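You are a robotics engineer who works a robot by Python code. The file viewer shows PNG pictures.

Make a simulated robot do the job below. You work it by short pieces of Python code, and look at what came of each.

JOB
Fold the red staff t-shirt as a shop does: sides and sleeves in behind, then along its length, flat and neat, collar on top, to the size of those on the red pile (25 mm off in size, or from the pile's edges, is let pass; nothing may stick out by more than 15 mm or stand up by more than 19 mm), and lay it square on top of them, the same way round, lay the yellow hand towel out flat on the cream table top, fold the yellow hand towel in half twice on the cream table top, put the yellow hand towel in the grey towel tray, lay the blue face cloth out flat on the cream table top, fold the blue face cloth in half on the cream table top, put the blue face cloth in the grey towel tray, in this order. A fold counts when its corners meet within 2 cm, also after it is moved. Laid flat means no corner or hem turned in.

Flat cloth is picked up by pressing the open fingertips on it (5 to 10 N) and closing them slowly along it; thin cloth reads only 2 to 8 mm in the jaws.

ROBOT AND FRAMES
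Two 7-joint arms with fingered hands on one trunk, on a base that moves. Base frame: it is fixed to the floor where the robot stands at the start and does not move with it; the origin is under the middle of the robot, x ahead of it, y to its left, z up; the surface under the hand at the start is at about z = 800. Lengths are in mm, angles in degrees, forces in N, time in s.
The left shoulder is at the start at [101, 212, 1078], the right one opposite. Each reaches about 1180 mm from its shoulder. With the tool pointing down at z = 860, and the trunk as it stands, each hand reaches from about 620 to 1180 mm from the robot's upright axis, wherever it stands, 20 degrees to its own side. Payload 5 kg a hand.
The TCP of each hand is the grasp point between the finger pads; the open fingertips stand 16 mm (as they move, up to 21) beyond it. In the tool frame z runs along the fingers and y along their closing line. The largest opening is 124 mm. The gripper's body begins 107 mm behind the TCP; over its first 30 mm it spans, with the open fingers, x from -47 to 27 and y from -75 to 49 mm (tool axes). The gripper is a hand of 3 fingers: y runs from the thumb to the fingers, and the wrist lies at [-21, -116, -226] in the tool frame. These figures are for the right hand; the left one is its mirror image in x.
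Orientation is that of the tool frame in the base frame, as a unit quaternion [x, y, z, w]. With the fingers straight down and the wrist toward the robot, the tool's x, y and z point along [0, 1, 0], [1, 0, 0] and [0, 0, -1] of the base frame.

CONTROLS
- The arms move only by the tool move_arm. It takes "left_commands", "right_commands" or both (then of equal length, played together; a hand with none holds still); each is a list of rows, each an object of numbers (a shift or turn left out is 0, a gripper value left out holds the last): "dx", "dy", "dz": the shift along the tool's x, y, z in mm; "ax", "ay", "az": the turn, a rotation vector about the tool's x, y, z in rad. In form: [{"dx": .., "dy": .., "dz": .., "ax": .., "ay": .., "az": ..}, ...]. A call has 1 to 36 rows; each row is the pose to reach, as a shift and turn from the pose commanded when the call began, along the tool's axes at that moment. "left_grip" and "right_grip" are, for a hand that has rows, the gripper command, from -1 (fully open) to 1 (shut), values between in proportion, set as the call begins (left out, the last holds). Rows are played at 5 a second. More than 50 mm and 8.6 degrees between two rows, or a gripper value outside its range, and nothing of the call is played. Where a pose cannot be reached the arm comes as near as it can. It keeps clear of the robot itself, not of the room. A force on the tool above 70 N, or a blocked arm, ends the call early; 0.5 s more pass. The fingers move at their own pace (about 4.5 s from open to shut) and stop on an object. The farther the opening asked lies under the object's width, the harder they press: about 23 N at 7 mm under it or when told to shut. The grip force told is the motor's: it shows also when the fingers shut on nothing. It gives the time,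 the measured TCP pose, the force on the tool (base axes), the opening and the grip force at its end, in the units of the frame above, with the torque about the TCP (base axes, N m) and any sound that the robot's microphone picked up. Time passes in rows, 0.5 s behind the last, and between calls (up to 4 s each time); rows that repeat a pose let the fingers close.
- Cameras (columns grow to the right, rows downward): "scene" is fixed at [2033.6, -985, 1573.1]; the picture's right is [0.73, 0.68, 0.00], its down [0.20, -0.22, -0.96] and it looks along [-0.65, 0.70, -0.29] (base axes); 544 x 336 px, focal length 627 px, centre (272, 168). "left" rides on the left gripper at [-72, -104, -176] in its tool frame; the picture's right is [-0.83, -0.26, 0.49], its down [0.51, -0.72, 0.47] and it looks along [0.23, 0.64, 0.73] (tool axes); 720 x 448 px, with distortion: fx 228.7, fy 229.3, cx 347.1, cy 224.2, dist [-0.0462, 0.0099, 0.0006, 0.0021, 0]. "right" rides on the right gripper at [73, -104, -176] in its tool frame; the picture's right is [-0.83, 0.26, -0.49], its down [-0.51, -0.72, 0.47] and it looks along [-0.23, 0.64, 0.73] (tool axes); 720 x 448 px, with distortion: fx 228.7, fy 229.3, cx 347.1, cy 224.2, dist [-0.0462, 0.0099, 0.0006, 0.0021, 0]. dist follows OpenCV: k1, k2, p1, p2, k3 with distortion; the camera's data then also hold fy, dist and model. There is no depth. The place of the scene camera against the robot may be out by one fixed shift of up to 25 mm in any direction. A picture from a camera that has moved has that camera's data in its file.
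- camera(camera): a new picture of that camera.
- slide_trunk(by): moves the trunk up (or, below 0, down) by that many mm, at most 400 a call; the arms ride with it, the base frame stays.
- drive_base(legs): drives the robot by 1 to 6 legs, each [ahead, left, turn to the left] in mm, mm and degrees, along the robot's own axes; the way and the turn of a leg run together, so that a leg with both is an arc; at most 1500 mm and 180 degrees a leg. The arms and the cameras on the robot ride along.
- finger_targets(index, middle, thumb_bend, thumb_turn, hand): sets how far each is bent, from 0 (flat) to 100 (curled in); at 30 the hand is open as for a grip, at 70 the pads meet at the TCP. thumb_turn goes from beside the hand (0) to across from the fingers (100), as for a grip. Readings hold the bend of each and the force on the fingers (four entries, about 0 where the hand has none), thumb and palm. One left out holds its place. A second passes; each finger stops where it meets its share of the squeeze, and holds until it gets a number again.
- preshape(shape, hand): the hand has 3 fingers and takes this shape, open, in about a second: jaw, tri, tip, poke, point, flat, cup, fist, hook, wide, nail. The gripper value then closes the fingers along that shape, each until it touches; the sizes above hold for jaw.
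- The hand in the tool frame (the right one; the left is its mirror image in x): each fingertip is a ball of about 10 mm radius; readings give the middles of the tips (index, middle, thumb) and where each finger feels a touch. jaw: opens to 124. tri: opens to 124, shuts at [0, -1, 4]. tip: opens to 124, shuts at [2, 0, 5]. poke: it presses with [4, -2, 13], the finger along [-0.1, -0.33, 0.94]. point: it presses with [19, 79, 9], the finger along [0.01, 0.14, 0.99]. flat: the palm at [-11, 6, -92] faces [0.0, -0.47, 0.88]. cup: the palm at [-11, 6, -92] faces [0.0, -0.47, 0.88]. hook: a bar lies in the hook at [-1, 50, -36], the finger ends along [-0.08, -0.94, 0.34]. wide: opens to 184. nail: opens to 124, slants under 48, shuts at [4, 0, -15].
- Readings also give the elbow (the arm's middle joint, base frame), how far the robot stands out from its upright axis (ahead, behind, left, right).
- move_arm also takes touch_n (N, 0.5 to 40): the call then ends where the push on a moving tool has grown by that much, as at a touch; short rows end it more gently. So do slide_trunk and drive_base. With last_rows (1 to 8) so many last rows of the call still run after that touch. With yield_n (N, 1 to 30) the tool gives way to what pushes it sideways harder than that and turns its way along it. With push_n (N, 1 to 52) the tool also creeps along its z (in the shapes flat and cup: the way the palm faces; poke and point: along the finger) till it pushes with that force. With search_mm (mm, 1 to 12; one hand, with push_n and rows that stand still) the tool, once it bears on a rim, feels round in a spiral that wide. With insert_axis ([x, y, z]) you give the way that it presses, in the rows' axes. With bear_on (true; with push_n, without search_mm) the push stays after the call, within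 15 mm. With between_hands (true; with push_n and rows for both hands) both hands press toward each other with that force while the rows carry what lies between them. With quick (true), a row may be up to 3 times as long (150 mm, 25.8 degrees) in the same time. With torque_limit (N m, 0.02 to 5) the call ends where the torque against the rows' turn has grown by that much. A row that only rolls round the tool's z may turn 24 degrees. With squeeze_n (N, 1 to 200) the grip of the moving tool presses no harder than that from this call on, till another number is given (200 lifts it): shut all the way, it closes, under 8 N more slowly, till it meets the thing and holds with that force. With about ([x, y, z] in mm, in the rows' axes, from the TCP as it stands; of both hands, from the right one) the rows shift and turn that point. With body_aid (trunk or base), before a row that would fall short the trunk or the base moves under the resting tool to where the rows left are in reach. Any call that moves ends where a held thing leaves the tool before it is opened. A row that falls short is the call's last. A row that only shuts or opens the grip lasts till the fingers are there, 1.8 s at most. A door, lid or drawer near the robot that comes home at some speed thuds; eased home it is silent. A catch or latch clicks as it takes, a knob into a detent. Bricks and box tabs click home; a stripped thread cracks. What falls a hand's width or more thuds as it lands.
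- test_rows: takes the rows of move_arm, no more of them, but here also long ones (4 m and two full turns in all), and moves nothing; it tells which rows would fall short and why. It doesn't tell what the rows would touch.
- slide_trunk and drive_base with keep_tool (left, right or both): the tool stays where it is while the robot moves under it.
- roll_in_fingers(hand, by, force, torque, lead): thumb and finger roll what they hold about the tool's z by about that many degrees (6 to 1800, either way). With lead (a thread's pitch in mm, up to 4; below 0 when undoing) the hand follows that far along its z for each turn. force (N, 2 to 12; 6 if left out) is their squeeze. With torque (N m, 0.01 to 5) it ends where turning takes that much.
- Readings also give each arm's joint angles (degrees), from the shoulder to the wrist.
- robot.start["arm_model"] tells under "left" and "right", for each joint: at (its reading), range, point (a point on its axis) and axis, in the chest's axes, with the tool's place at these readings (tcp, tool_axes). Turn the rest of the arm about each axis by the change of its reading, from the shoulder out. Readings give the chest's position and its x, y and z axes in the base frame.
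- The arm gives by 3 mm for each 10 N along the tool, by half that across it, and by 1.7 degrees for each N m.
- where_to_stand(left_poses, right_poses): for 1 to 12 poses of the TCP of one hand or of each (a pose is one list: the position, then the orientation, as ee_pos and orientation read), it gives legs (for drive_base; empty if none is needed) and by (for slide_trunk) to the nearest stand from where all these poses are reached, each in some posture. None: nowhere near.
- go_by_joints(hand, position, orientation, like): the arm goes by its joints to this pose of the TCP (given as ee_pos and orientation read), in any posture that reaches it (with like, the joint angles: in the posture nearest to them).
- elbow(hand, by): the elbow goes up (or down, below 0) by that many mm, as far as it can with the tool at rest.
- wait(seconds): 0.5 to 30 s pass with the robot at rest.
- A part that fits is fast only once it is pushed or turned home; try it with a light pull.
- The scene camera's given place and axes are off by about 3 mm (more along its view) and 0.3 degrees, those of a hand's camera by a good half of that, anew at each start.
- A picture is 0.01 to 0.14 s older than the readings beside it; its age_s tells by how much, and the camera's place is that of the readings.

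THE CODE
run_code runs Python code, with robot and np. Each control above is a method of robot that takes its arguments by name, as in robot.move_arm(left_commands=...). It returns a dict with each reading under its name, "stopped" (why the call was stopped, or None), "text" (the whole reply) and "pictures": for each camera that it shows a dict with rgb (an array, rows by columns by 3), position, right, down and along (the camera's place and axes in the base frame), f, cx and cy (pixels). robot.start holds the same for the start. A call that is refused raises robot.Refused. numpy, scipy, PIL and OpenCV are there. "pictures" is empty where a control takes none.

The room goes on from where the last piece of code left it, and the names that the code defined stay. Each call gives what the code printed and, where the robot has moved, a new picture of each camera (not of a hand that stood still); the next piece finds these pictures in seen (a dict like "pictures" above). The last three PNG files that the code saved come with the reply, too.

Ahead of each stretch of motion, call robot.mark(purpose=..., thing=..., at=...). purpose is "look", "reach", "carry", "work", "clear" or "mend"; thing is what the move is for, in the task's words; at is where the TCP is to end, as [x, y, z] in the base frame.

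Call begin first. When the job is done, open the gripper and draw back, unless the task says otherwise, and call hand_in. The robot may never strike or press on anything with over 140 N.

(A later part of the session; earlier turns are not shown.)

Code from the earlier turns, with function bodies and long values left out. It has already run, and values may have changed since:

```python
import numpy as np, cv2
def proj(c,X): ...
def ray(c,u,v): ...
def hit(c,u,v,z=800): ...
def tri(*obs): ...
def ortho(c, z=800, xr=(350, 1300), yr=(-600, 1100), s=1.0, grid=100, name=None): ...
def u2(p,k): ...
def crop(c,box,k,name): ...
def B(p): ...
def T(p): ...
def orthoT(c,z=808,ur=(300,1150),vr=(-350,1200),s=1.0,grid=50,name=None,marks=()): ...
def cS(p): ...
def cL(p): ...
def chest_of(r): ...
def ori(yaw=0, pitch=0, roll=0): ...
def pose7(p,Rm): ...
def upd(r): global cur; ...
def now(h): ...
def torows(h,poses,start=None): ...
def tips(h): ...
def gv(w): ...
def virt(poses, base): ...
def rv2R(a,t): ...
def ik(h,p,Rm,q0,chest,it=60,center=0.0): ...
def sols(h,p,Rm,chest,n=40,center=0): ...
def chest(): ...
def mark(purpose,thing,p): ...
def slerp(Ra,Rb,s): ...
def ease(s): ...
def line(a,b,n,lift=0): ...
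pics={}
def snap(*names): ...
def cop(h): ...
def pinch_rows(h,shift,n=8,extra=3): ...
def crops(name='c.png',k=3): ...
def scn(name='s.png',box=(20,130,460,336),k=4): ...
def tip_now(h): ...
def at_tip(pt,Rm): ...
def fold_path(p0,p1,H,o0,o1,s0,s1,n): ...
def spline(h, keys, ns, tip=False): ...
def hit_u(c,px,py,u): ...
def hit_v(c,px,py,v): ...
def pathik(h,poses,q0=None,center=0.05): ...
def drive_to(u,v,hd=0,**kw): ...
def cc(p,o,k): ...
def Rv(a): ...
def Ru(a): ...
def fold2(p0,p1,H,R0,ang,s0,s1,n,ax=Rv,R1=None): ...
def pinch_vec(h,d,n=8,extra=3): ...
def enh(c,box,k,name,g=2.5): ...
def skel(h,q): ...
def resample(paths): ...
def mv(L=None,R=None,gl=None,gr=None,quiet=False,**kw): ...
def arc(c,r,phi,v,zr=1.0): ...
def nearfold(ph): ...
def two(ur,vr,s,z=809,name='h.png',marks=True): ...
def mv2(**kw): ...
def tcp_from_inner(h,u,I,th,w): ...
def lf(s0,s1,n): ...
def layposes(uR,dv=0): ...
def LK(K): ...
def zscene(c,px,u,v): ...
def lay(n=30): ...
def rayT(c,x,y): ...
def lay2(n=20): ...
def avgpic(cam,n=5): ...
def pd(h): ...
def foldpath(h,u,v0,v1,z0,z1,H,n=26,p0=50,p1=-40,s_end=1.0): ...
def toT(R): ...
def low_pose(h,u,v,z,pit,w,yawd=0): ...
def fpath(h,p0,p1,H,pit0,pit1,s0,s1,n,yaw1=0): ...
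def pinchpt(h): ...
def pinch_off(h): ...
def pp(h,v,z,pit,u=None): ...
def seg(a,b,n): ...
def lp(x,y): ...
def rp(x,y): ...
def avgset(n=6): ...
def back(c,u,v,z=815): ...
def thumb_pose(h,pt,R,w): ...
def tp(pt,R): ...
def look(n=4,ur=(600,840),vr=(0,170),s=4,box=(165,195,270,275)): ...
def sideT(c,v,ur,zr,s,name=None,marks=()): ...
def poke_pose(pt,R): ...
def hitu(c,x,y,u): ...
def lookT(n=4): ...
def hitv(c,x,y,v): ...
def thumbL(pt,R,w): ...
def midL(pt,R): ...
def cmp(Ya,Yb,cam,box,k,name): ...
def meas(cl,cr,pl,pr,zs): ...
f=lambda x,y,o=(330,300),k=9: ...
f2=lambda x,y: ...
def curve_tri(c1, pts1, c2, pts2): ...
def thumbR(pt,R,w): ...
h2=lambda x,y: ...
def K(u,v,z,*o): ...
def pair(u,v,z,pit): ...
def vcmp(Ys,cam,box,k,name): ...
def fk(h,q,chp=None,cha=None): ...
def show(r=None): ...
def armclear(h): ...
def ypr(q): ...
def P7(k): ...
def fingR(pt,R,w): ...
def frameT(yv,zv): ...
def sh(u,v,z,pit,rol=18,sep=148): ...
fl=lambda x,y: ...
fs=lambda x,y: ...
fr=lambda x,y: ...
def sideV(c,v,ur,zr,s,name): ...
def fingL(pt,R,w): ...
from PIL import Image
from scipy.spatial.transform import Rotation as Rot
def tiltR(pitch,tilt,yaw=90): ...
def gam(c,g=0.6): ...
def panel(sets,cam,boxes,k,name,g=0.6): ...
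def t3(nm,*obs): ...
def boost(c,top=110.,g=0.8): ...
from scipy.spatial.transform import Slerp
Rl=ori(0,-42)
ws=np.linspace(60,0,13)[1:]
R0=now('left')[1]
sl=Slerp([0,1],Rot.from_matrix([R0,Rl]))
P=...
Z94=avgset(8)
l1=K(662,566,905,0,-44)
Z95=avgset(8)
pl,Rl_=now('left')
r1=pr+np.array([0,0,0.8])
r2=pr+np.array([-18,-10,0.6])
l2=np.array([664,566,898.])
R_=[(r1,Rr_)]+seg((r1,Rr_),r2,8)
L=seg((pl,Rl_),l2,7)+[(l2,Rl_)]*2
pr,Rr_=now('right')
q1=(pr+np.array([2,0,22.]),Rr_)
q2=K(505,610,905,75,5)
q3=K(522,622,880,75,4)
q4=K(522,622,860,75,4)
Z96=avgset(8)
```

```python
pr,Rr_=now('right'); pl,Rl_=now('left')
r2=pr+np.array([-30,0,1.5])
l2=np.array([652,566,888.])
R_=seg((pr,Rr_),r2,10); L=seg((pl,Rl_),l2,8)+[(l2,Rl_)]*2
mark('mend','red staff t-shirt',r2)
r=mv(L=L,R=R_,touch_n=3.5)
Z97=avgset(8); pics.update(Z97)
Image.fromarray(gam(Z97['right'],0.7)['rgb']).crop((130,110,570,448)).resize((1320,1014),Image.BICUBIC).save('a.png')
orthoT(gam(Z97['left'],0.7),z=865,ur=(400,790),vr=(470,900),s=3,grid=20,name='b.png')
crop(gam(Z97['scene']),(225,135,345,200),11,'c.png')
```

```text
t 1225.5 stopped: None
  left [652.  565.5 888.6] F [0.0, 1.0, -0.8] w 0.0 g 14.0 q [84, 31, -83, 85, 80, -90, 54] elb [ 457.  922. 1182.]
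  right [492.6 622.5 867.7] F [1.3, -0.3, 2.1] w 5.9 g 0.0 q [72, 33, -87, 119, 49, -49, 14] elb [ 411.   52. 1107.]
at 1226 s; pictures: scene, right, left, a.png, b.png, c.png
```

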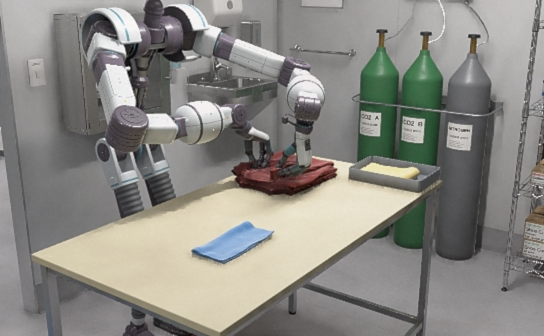

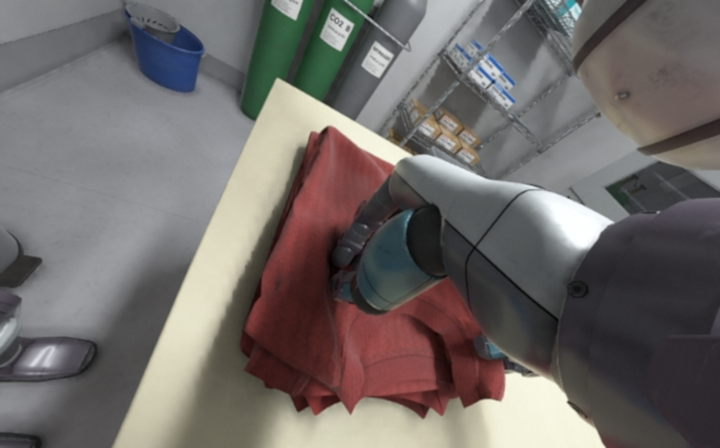

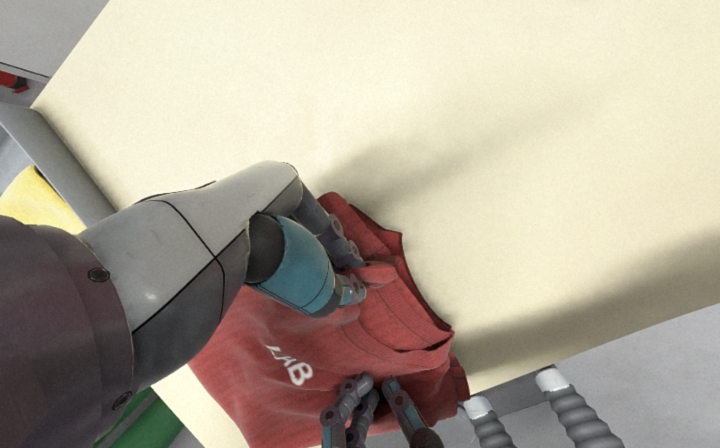

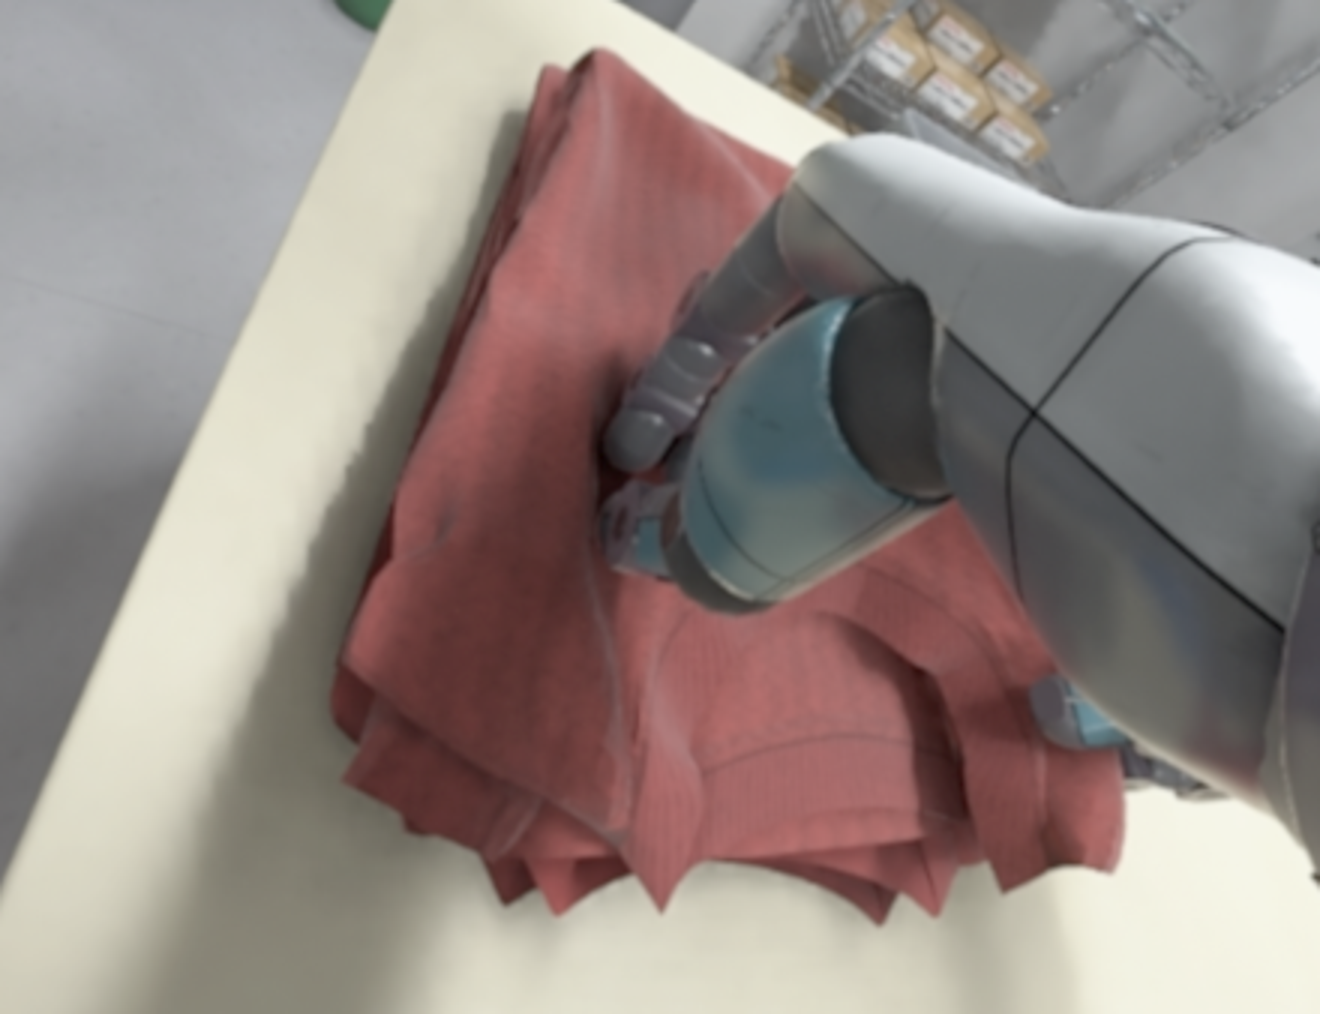

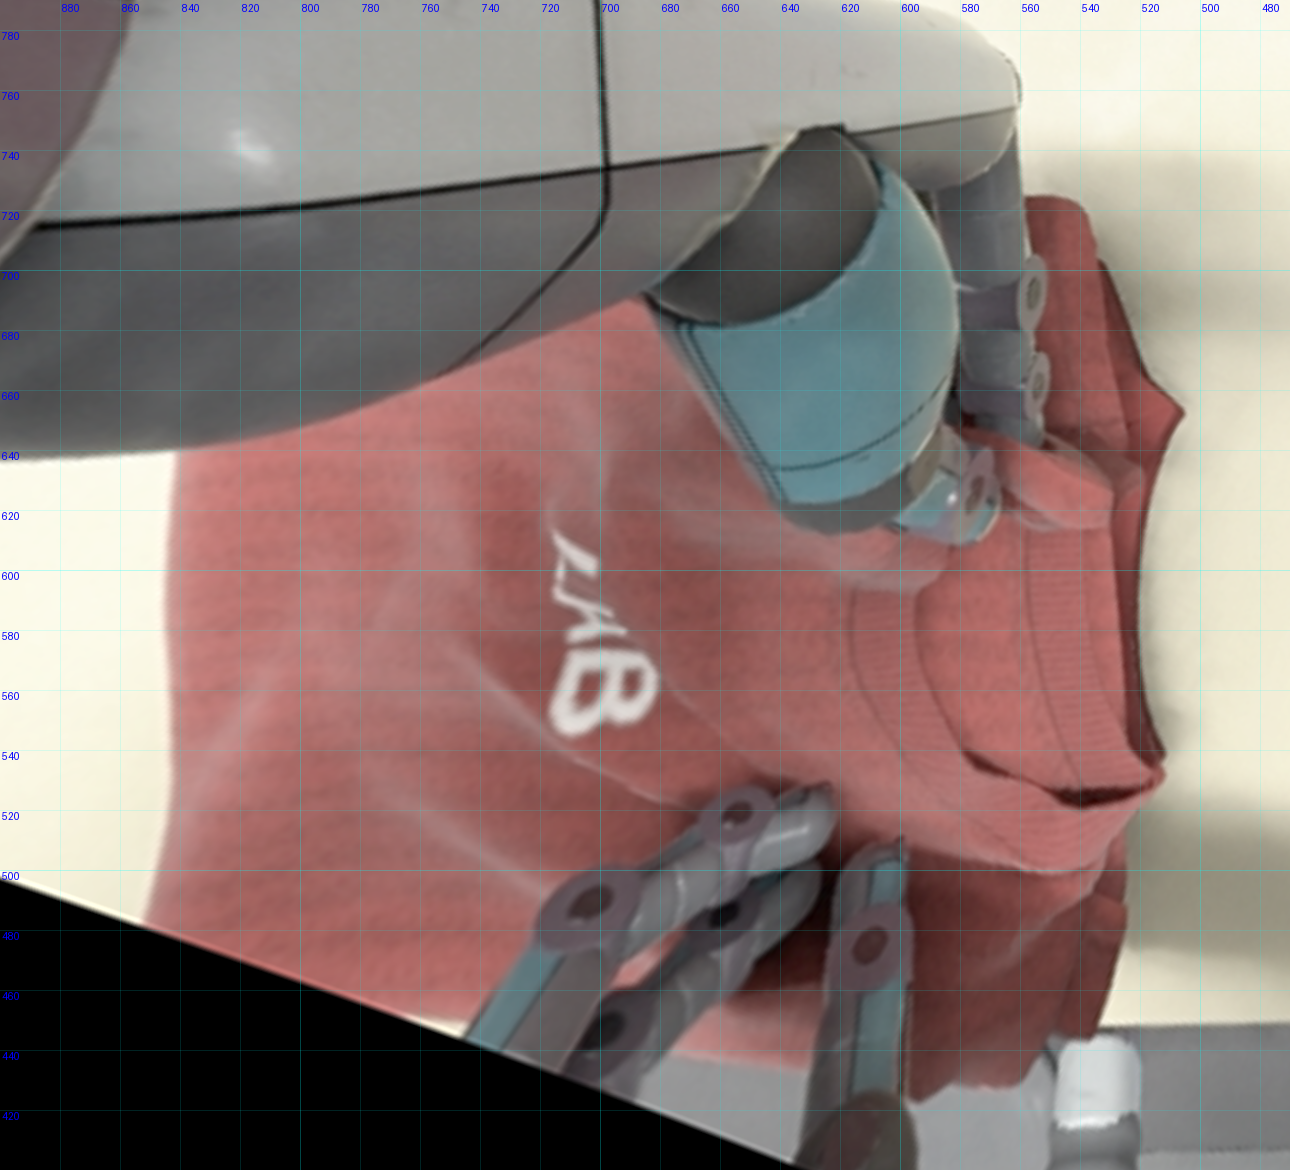

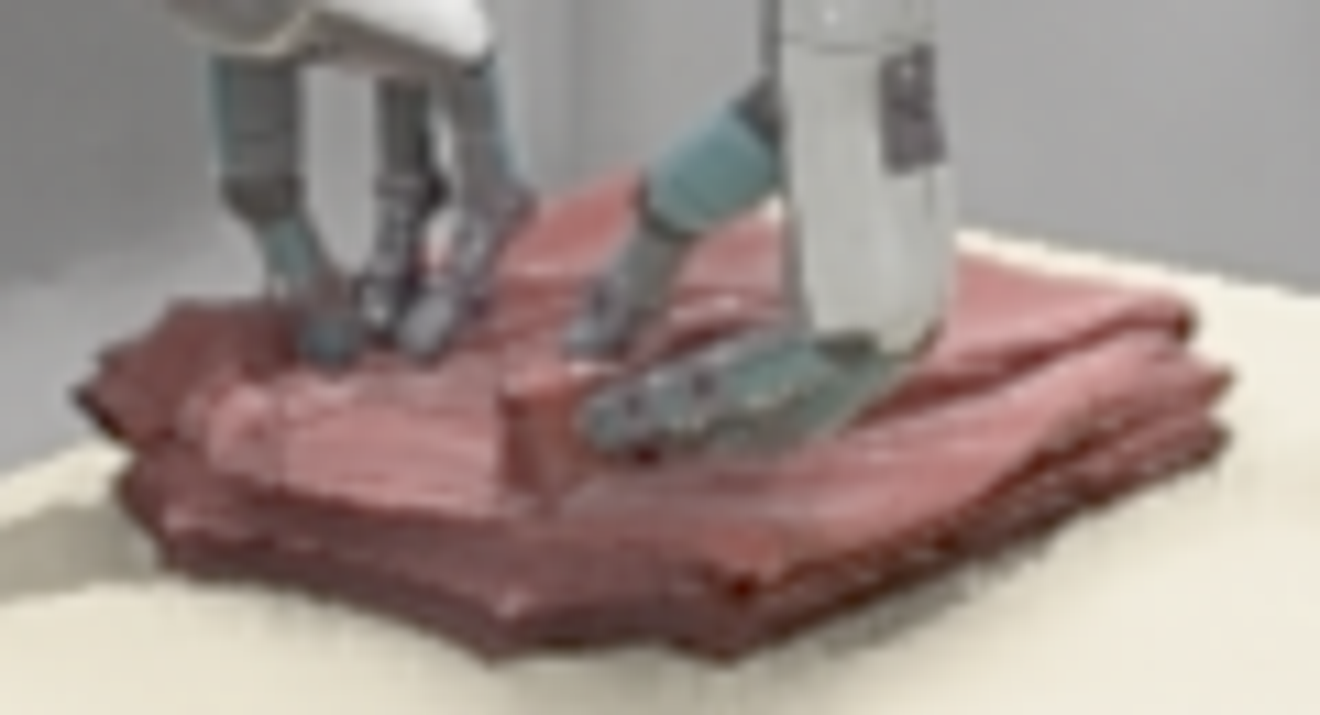

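```python
pl,Rl_=now('left')
k=K(686,566,878,0,-50)
mark('mend','red staff t-shirt',k[0])
r=mv(L=spline('left',[k],[8]),touch_n=3)
Z98a=avgset(4)
pl,Rl_=now('left'); yv=toT(Rl_)[:,1]
p1=pl-yv*11+np.array([3,0,-2.]); p2=p1+np.array([55,0,3.])
mark('clear','red staff t-shirt',p2)
mv2(L=seg((pl,Rl_),p1,5)+seg((p1,Rl_),p2,7),gl=gv(24))
Z98=avgset(8); pics.update(Z98)
Image.fromarray(gam(Z98['right'],0.7)['rgb']).crop((130,110,570,448)).resize((1320,1014),Image.BICUBIC).save('a.png')
orthoT(gam(Z98['left'],0.7),z=865,ur=(400,790),vr=(470,900),s=3,grid=20,name='b.png')
crop(gam(Z98['scene']),(225,135,345,200),11,'c.png')
```

```text
t 1228.4 stopped: None
  left [685.6 566.1 877.8] F [-1.1, 0.9, -1.0] w 0.0 g 14.0 q [84, 27, -82, 76, 82, -91, 48] elb [ 470.  893. 1178.]
  right [492.6 622.5 867.6] F [1.2, -0.4, 2.2] w 6.7 g 0.1 q [72, 33, -87, 119, 49, -49, 14] elb [ 411.   52. 1107.]
t 1231.8 stopped: None
  left [736.9 566.4 887.4] F [-0.3, 0.9, -1.1] w 23.8 g 0.1 q [86, 22, -82, 65, 82, -92, 42] elb [ 489.  856. 1189.]
  right [492.4 622.5 867.6] F [0.9, -0.5, 2.2] w 7.0 g 0.0 q [72, 33, -87, 119, 49, -49, 14] elb [ 411.   52. 1107.]
at 1232 s; pictures: scene, left, a.png, b.png, c.png
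```

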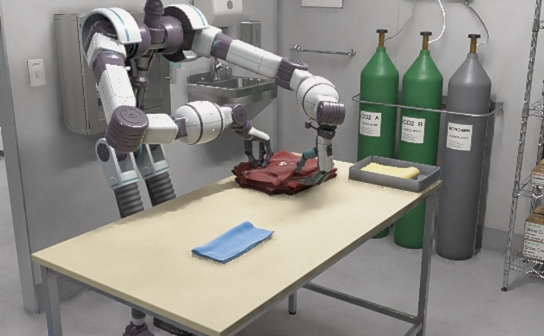

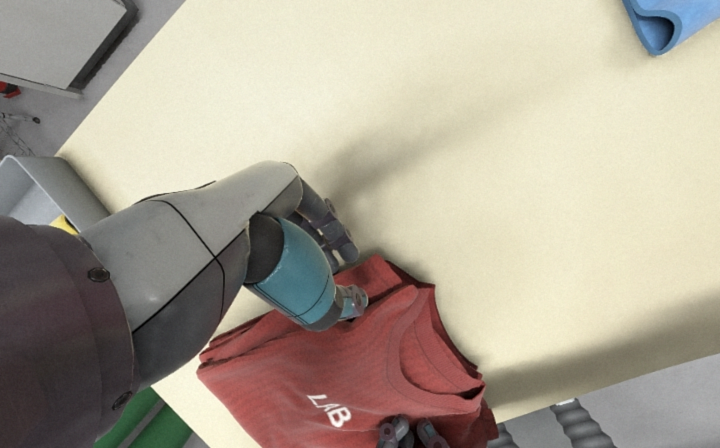

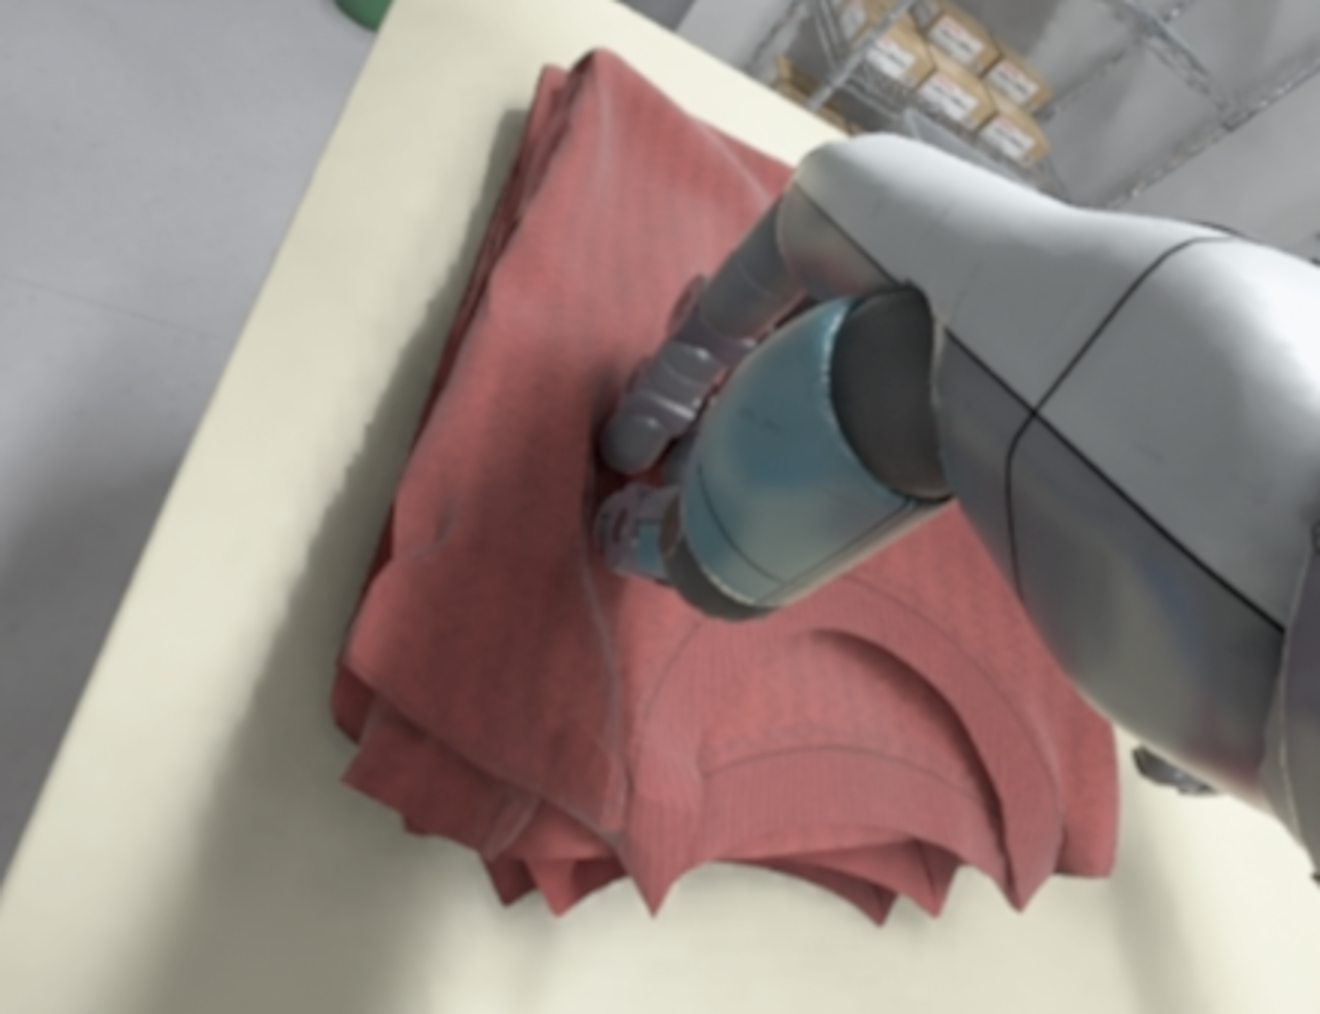

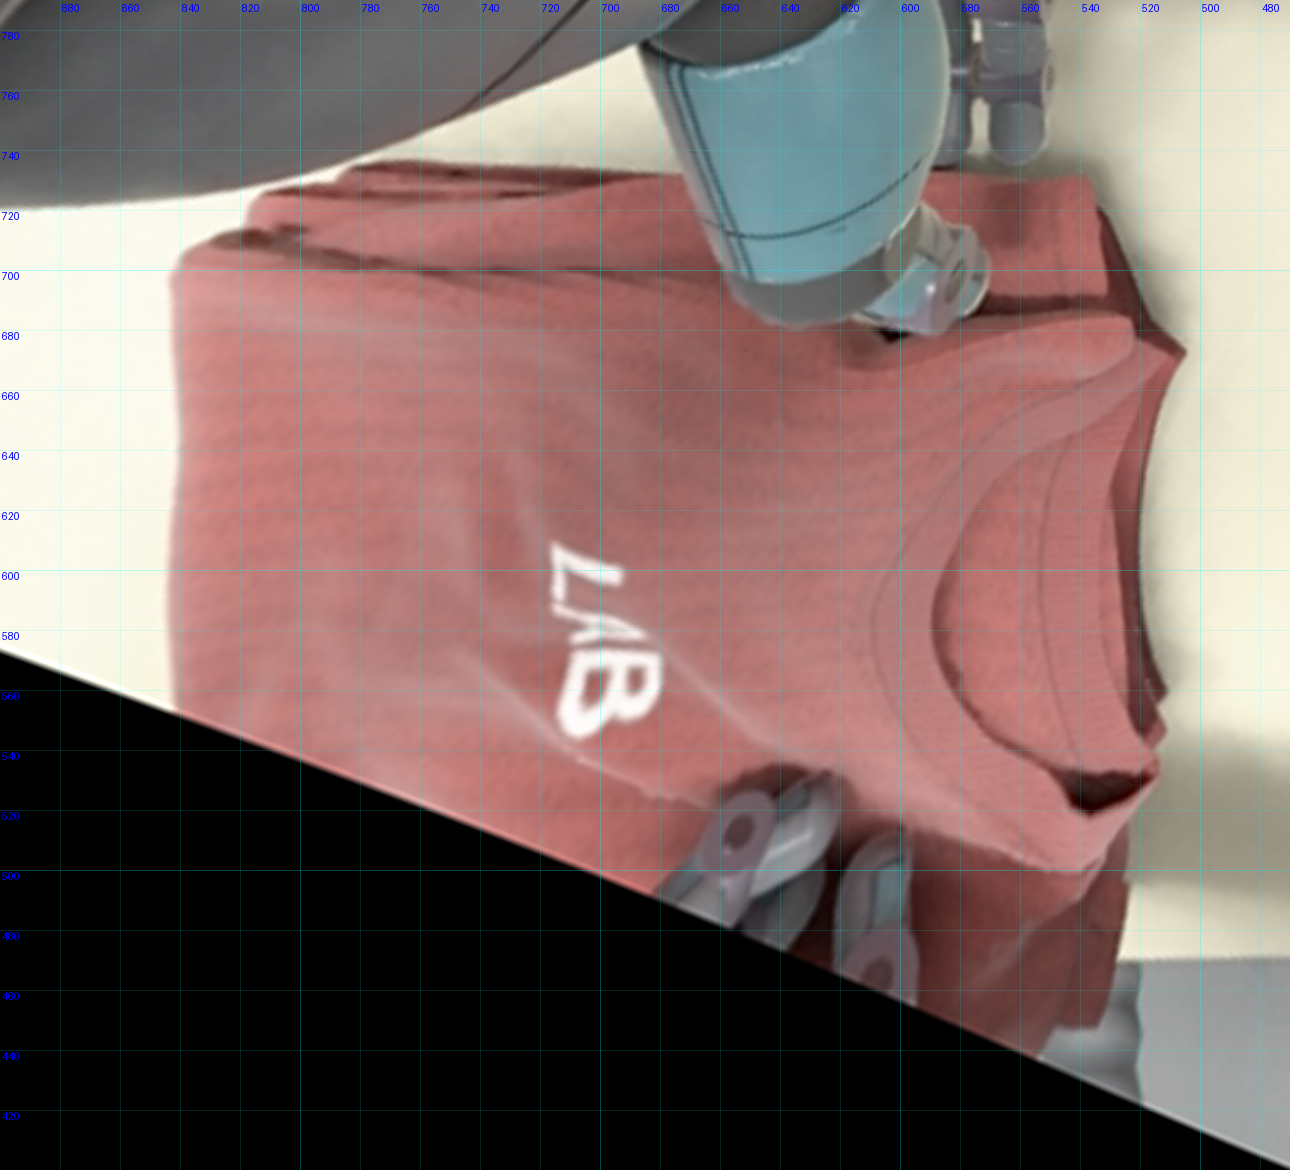

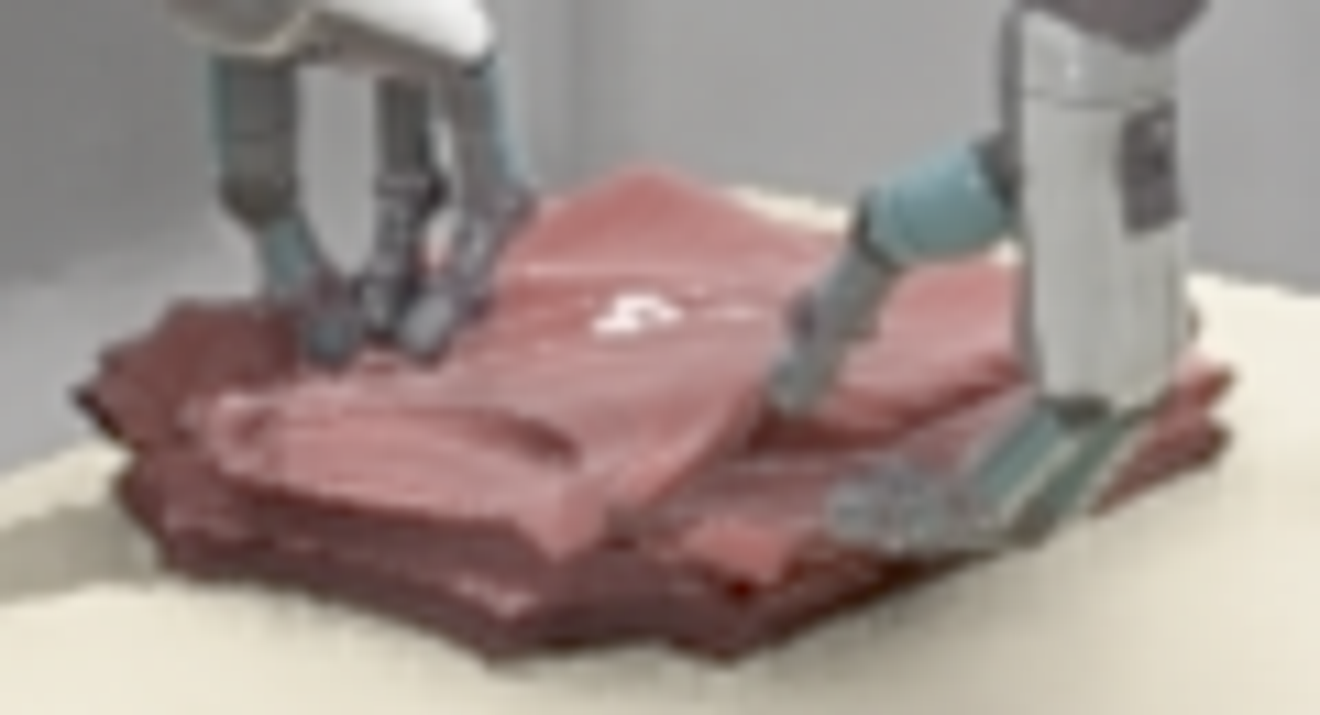

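```python
t3('near fold-end peak',(Z98['right'],329,127),(Z98['scene'],283.6,150))
pr,Rr_=now('right')
q1=(pr+np.array([0,0,30.]),Rr_); q2=K(600,520,950,82,25); q3=thumbR(np.array([770,450,875.]),tiltR(48,0),6)
R_=spline('right',[q1,q2,q3],[4,7,8])
print(robot.test_rows(right_commands=torows('right',R_))['text'][:30])
mark('look','red staff t-shirt',q3[0])
mv2(R=R_)
print(armclear('right'))
Z99=avgset(8); pics.update(Z99)
print(np.round(T(Z99['right']['position'])))
sideT(gam(Z99['right'],0.6),560,(390,770),(800,950),3.6,name='a.png')
orthoT(gam(Z99['left'],0.7),z=865,ur=(400,790),vr=(470,900),s=3,grid=20,name='b.png')
crop(gam(Z99['scene']),(225,135,345,200),11,'c.png')
```

```text
near fold-end peak [459. 840. 873.] [1.2 1.2]
every row is in reach
right fi
t 1236.0 stopped: None
  left [736.8 566.2 887.4] F [-0.1, 0.7, -1.0] w 23.8 g 0.0 q [86, 22, -82, 65, 82, -92, 42] elb [ 489.  855. 1190.]
  right [770.6 457.1 888.7] F [0.1, -0.2, 1.0] w 6.5 g 0.1 q [61, 29, -54, 60, 140, -67, -99] elb [ 383.   76. 1051.]
[([382.0, 75.0], 991), ([526.0, 123.0], 945), ([608.0, 150.0], 926), ([678.0, 173.0], 916), ([793.0, 211.0], 899)]
[699. 257. 930.]
at 1236 s; pictures: scene, right, a.png, b.png, c.png
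```

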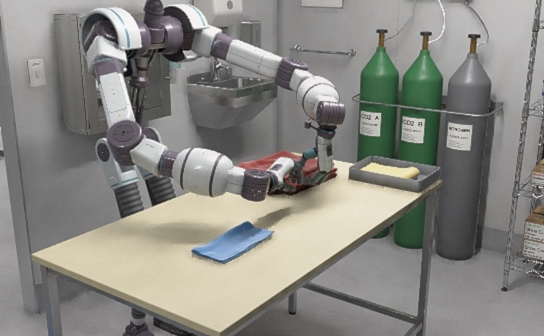

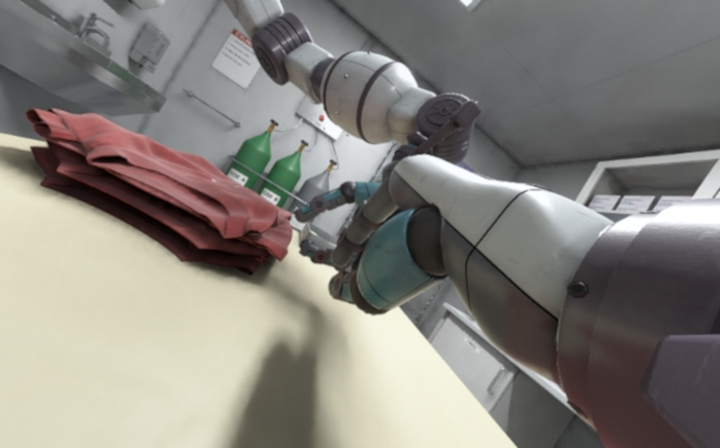

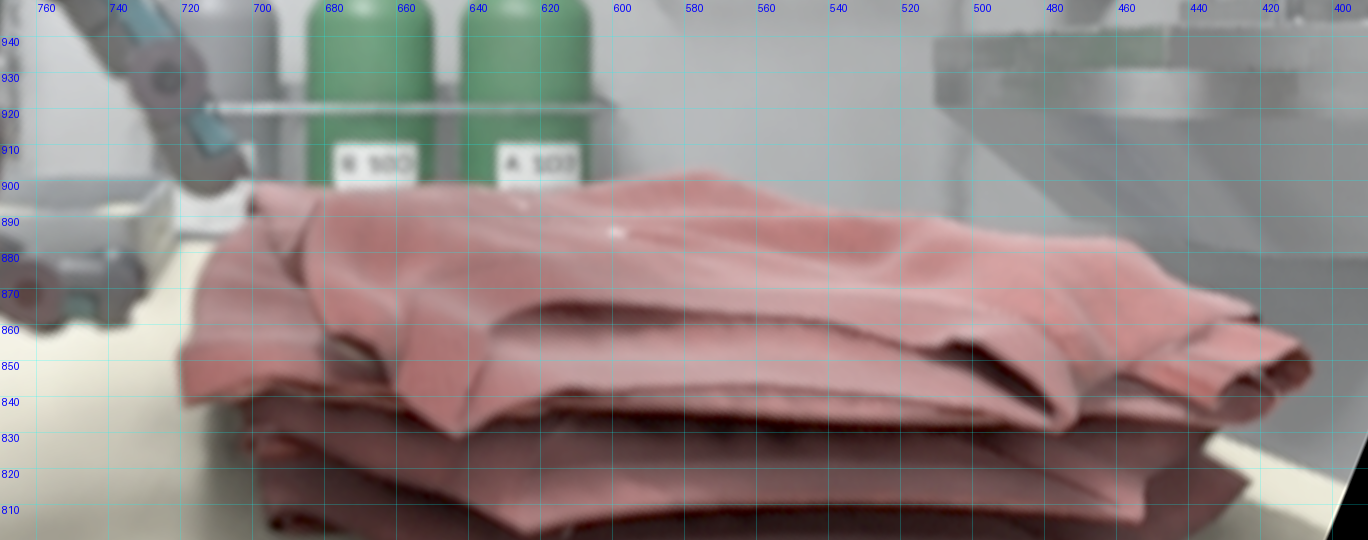

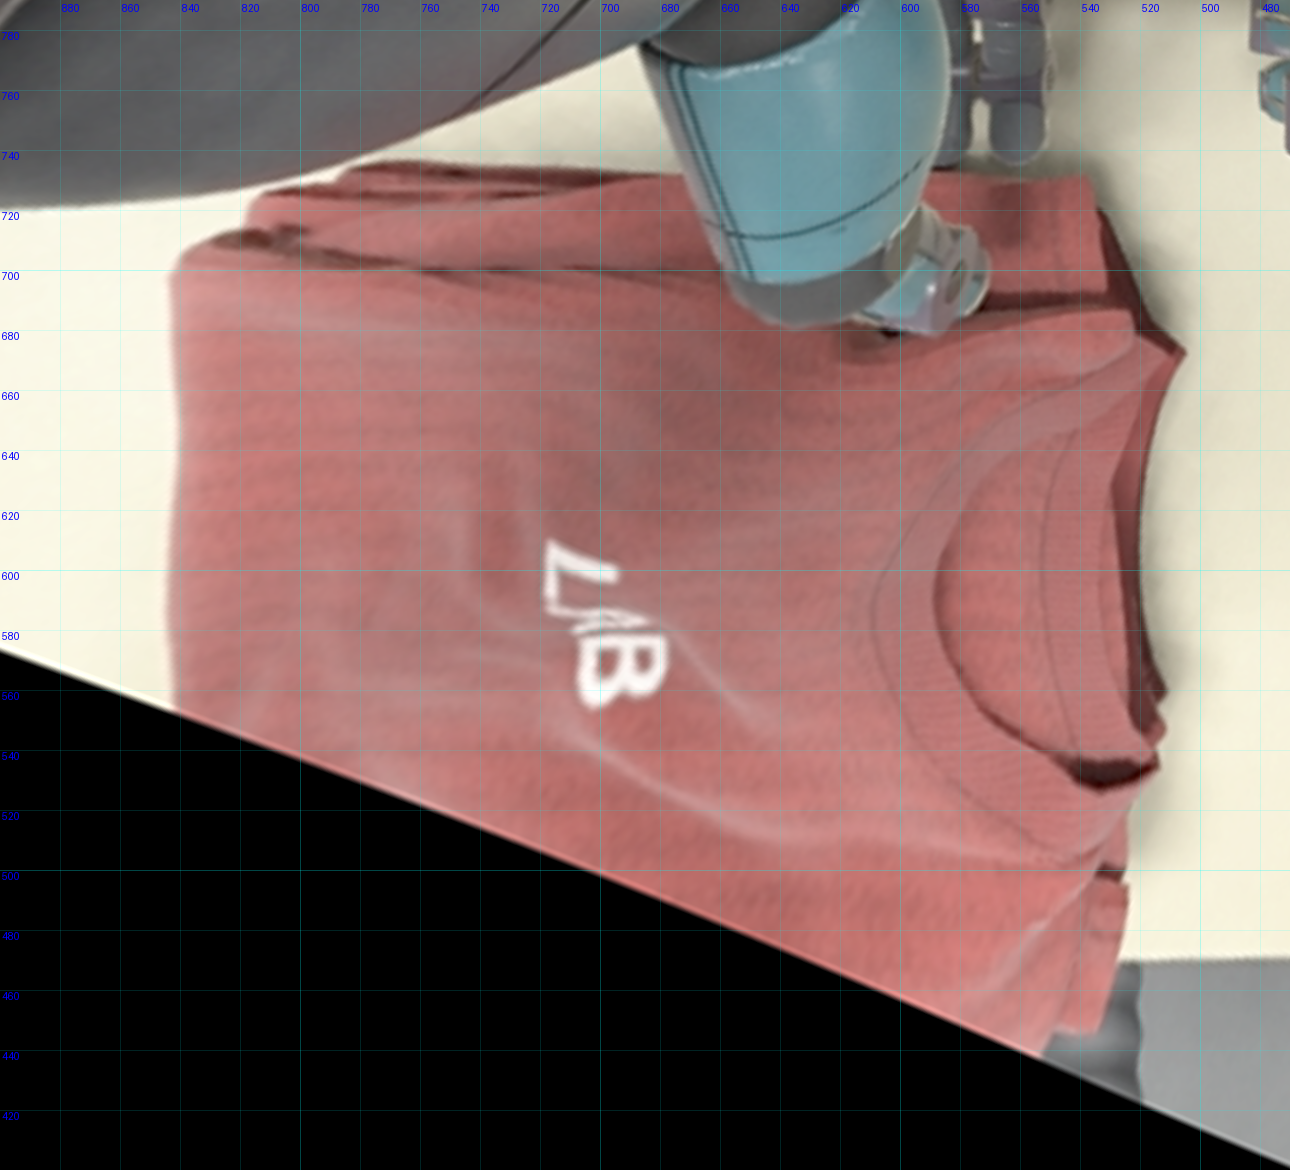

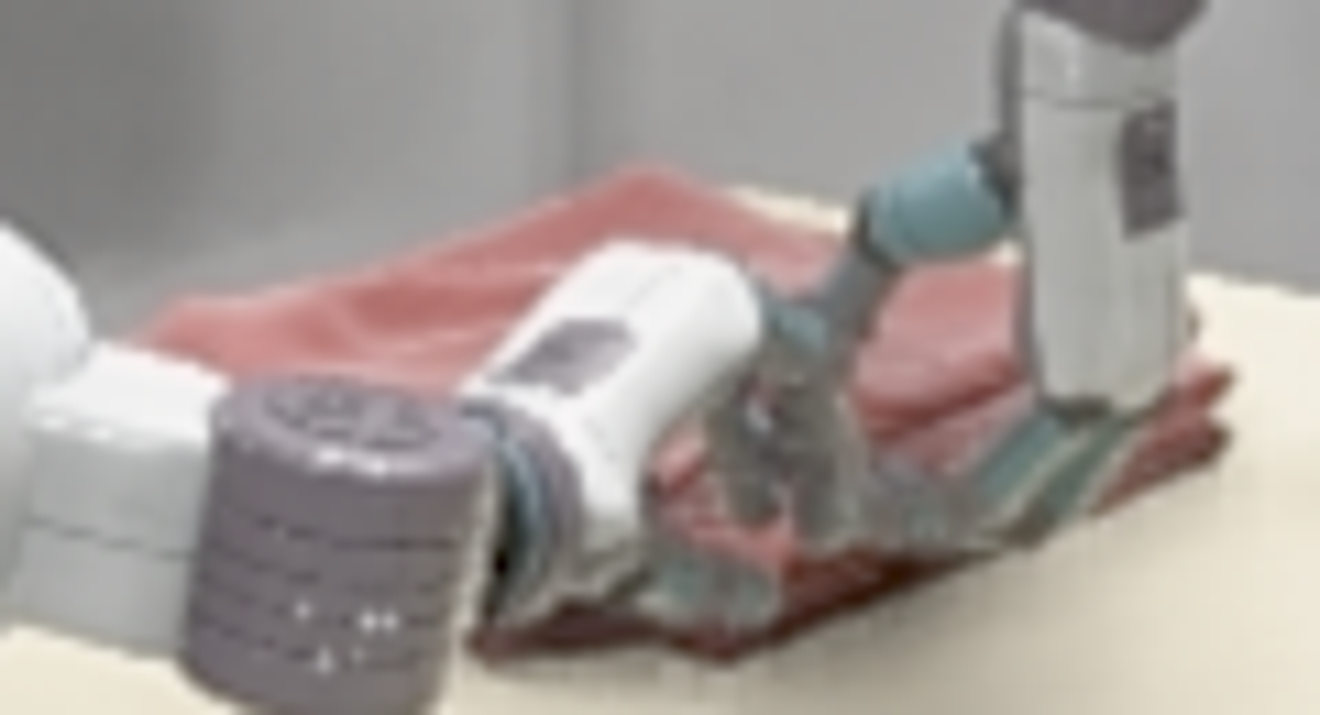

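```python
W=60; Rl=ori(0,-40)
k1=fingL(np.array([735,600,878.]),ori(0,-45),45); k2=fingL(np.array([706,615,868.]),Rl,W); k3=fingL(np.array([706,615,852.]),Rl,W)
path=spline('left',[k1,k2],[5,5])
mark('mend','red staff t-shirt',k3[0])
mv2(L=path+[k2],gl=gv(W))
r=mv(L=seg(k2,k3[0],10),touch_n=1.2)
print(np.round(tips('left')).tolist())
Z100=avgset(8); pics.update(Z100)
sideT(gam(Z100['right'],0.6),600,(600,790),(800,950),6,name='a.png')
orthoT(gam(Z100['left'],0.7),z=855,ur=(600,790),vr=(490,760),s=4,grid=20,name='b.png')
```

```text
t 1238.5 stopped: None
  left [678.8 611.7 897.3] F [-0.2, 0.6, -1.0] w 57.8 g 0.1 q [85, 36, -82, 89, 76, -86, 52] elb [ 440.  959. 1196.]
  right [770.5 457.  889. ] F [0.0, -0.3, 1.0] w 6.5 g 0.0 q [61, 29, -54, 60, 140, -67, -98] elb [ 382.   75. 1052.]
t 1241.0 stopped: stopped in row 10 (left hand): the force on the tool changed by as much as was asked; the commanded pose now lies on the row's line, as far along as the tool got
  left [677.8 610.8 884.7] F [0.0, 0.7, -0.1] w 59.7 g 0.0 q [84, 36, -83, 88, 75, -86, 52] elb [ 439.  956. 1190.]
  right [770.5 457.  888.8] F [0.0, -0.1, 0.9] w 6.5 g 0.0 q [61, 29, -54, 60, 140, -67, -98] elb [ 382.   75. 1052.]
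!! stopped in row 10 (left hand): the force on the tool changed by as much as was asked; the commanded pose now lies on the row's line, as far along as the tool got []
[[704.0, 601.0, 855.0], [704.0, 626.0, 856.0], [644.0, 611.0, 909.0]]
at 1241 s; pictures: scene, left, a.png, b.png
```

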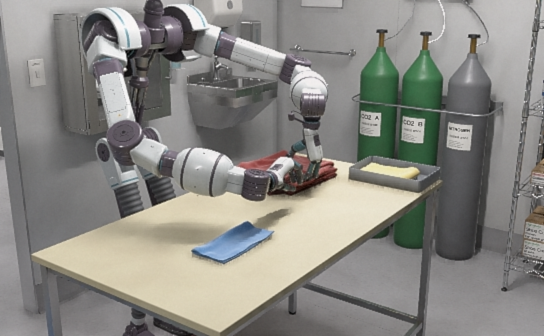

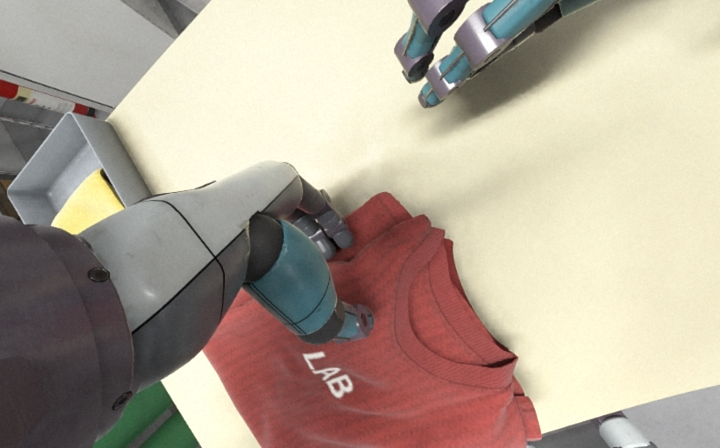

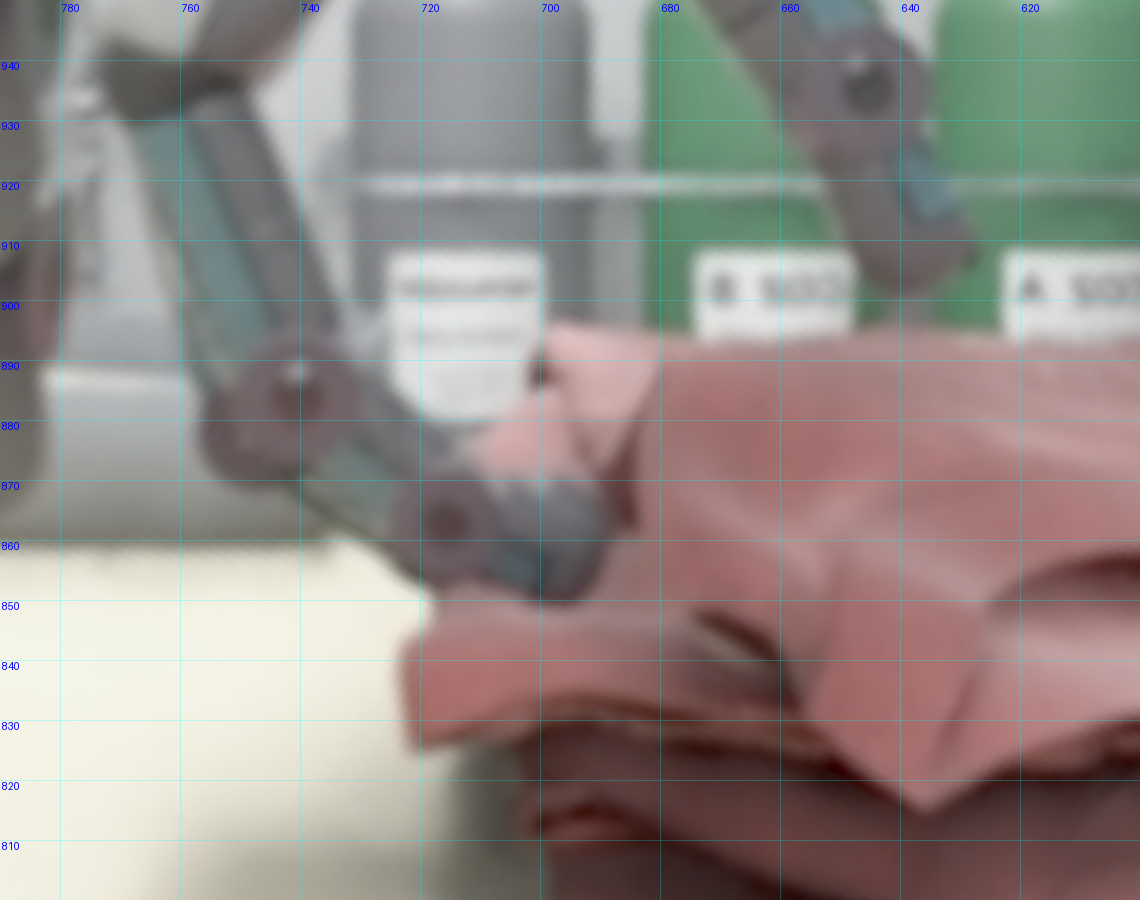

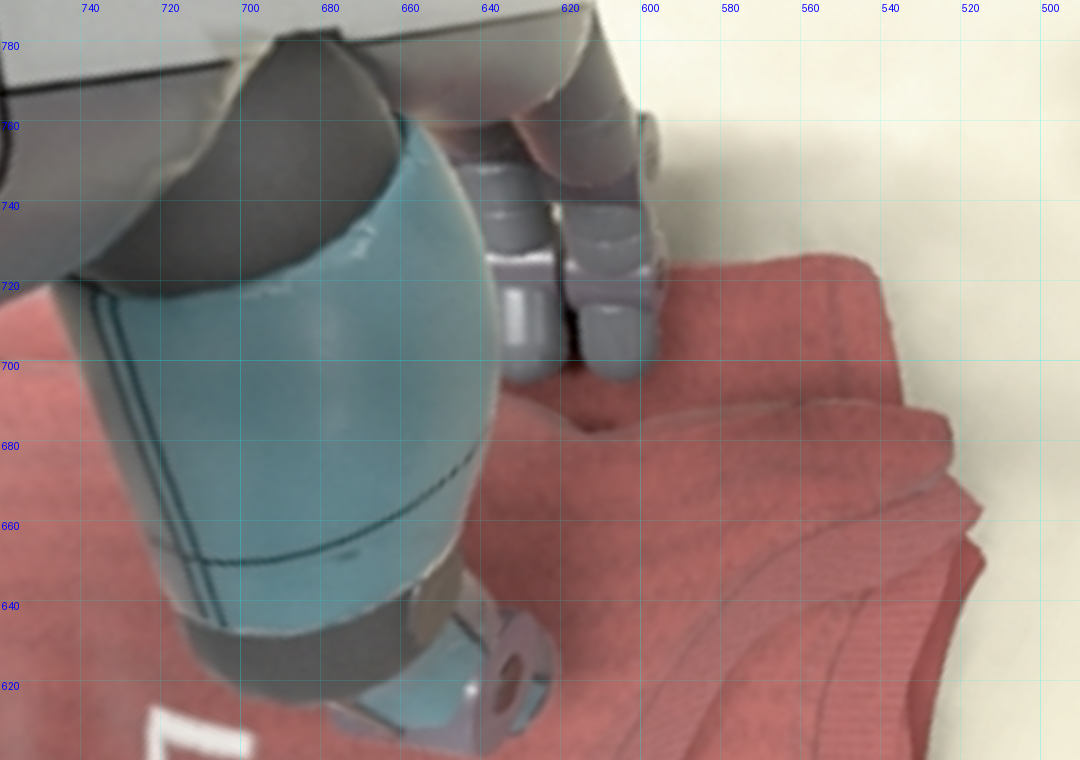

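```python
Z101=avgset(6); pics.update(Z101)
print(now('left')[0].round(1), now('right')[0].round(1))
print(np.round(tips('left'),1))
print(armclear('left'))
import inspect
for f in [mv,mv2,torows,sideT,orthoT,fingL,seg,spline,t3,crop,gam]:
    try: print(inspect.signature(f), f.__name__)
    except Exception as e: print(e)
sideT(gam(Z101['right']),560,(390,770),(800,950),3.6,name='a.png')
from PIL import Image
Image.fromarray(Z101['left']['rgb'].astype(np.uint8)).resize((1440,896),Image.LANCZOS).save('b.png')
crop(Z101['scene'],(205,115,365,215),7,'c.png')
```

```text
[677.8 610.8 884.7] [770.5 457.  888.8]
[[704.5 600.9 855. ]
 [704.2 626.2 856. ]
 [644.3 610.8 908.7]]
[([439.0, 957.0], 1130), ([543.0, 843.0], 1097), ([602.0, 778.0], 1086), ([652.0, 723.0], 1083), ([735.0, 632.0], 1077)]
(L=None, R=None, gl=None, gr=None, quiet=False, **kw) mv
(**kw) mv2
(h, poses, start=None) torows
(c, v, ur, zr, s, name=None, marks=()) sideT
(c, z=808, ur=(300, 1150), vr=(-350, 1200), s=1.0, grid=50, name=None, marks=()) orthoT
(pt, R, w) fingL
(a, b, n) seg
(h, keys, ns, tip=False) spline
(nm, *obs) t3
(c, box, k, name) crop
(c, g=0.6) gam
at 1241 s; pictures: a.png, b.png, c.png
```

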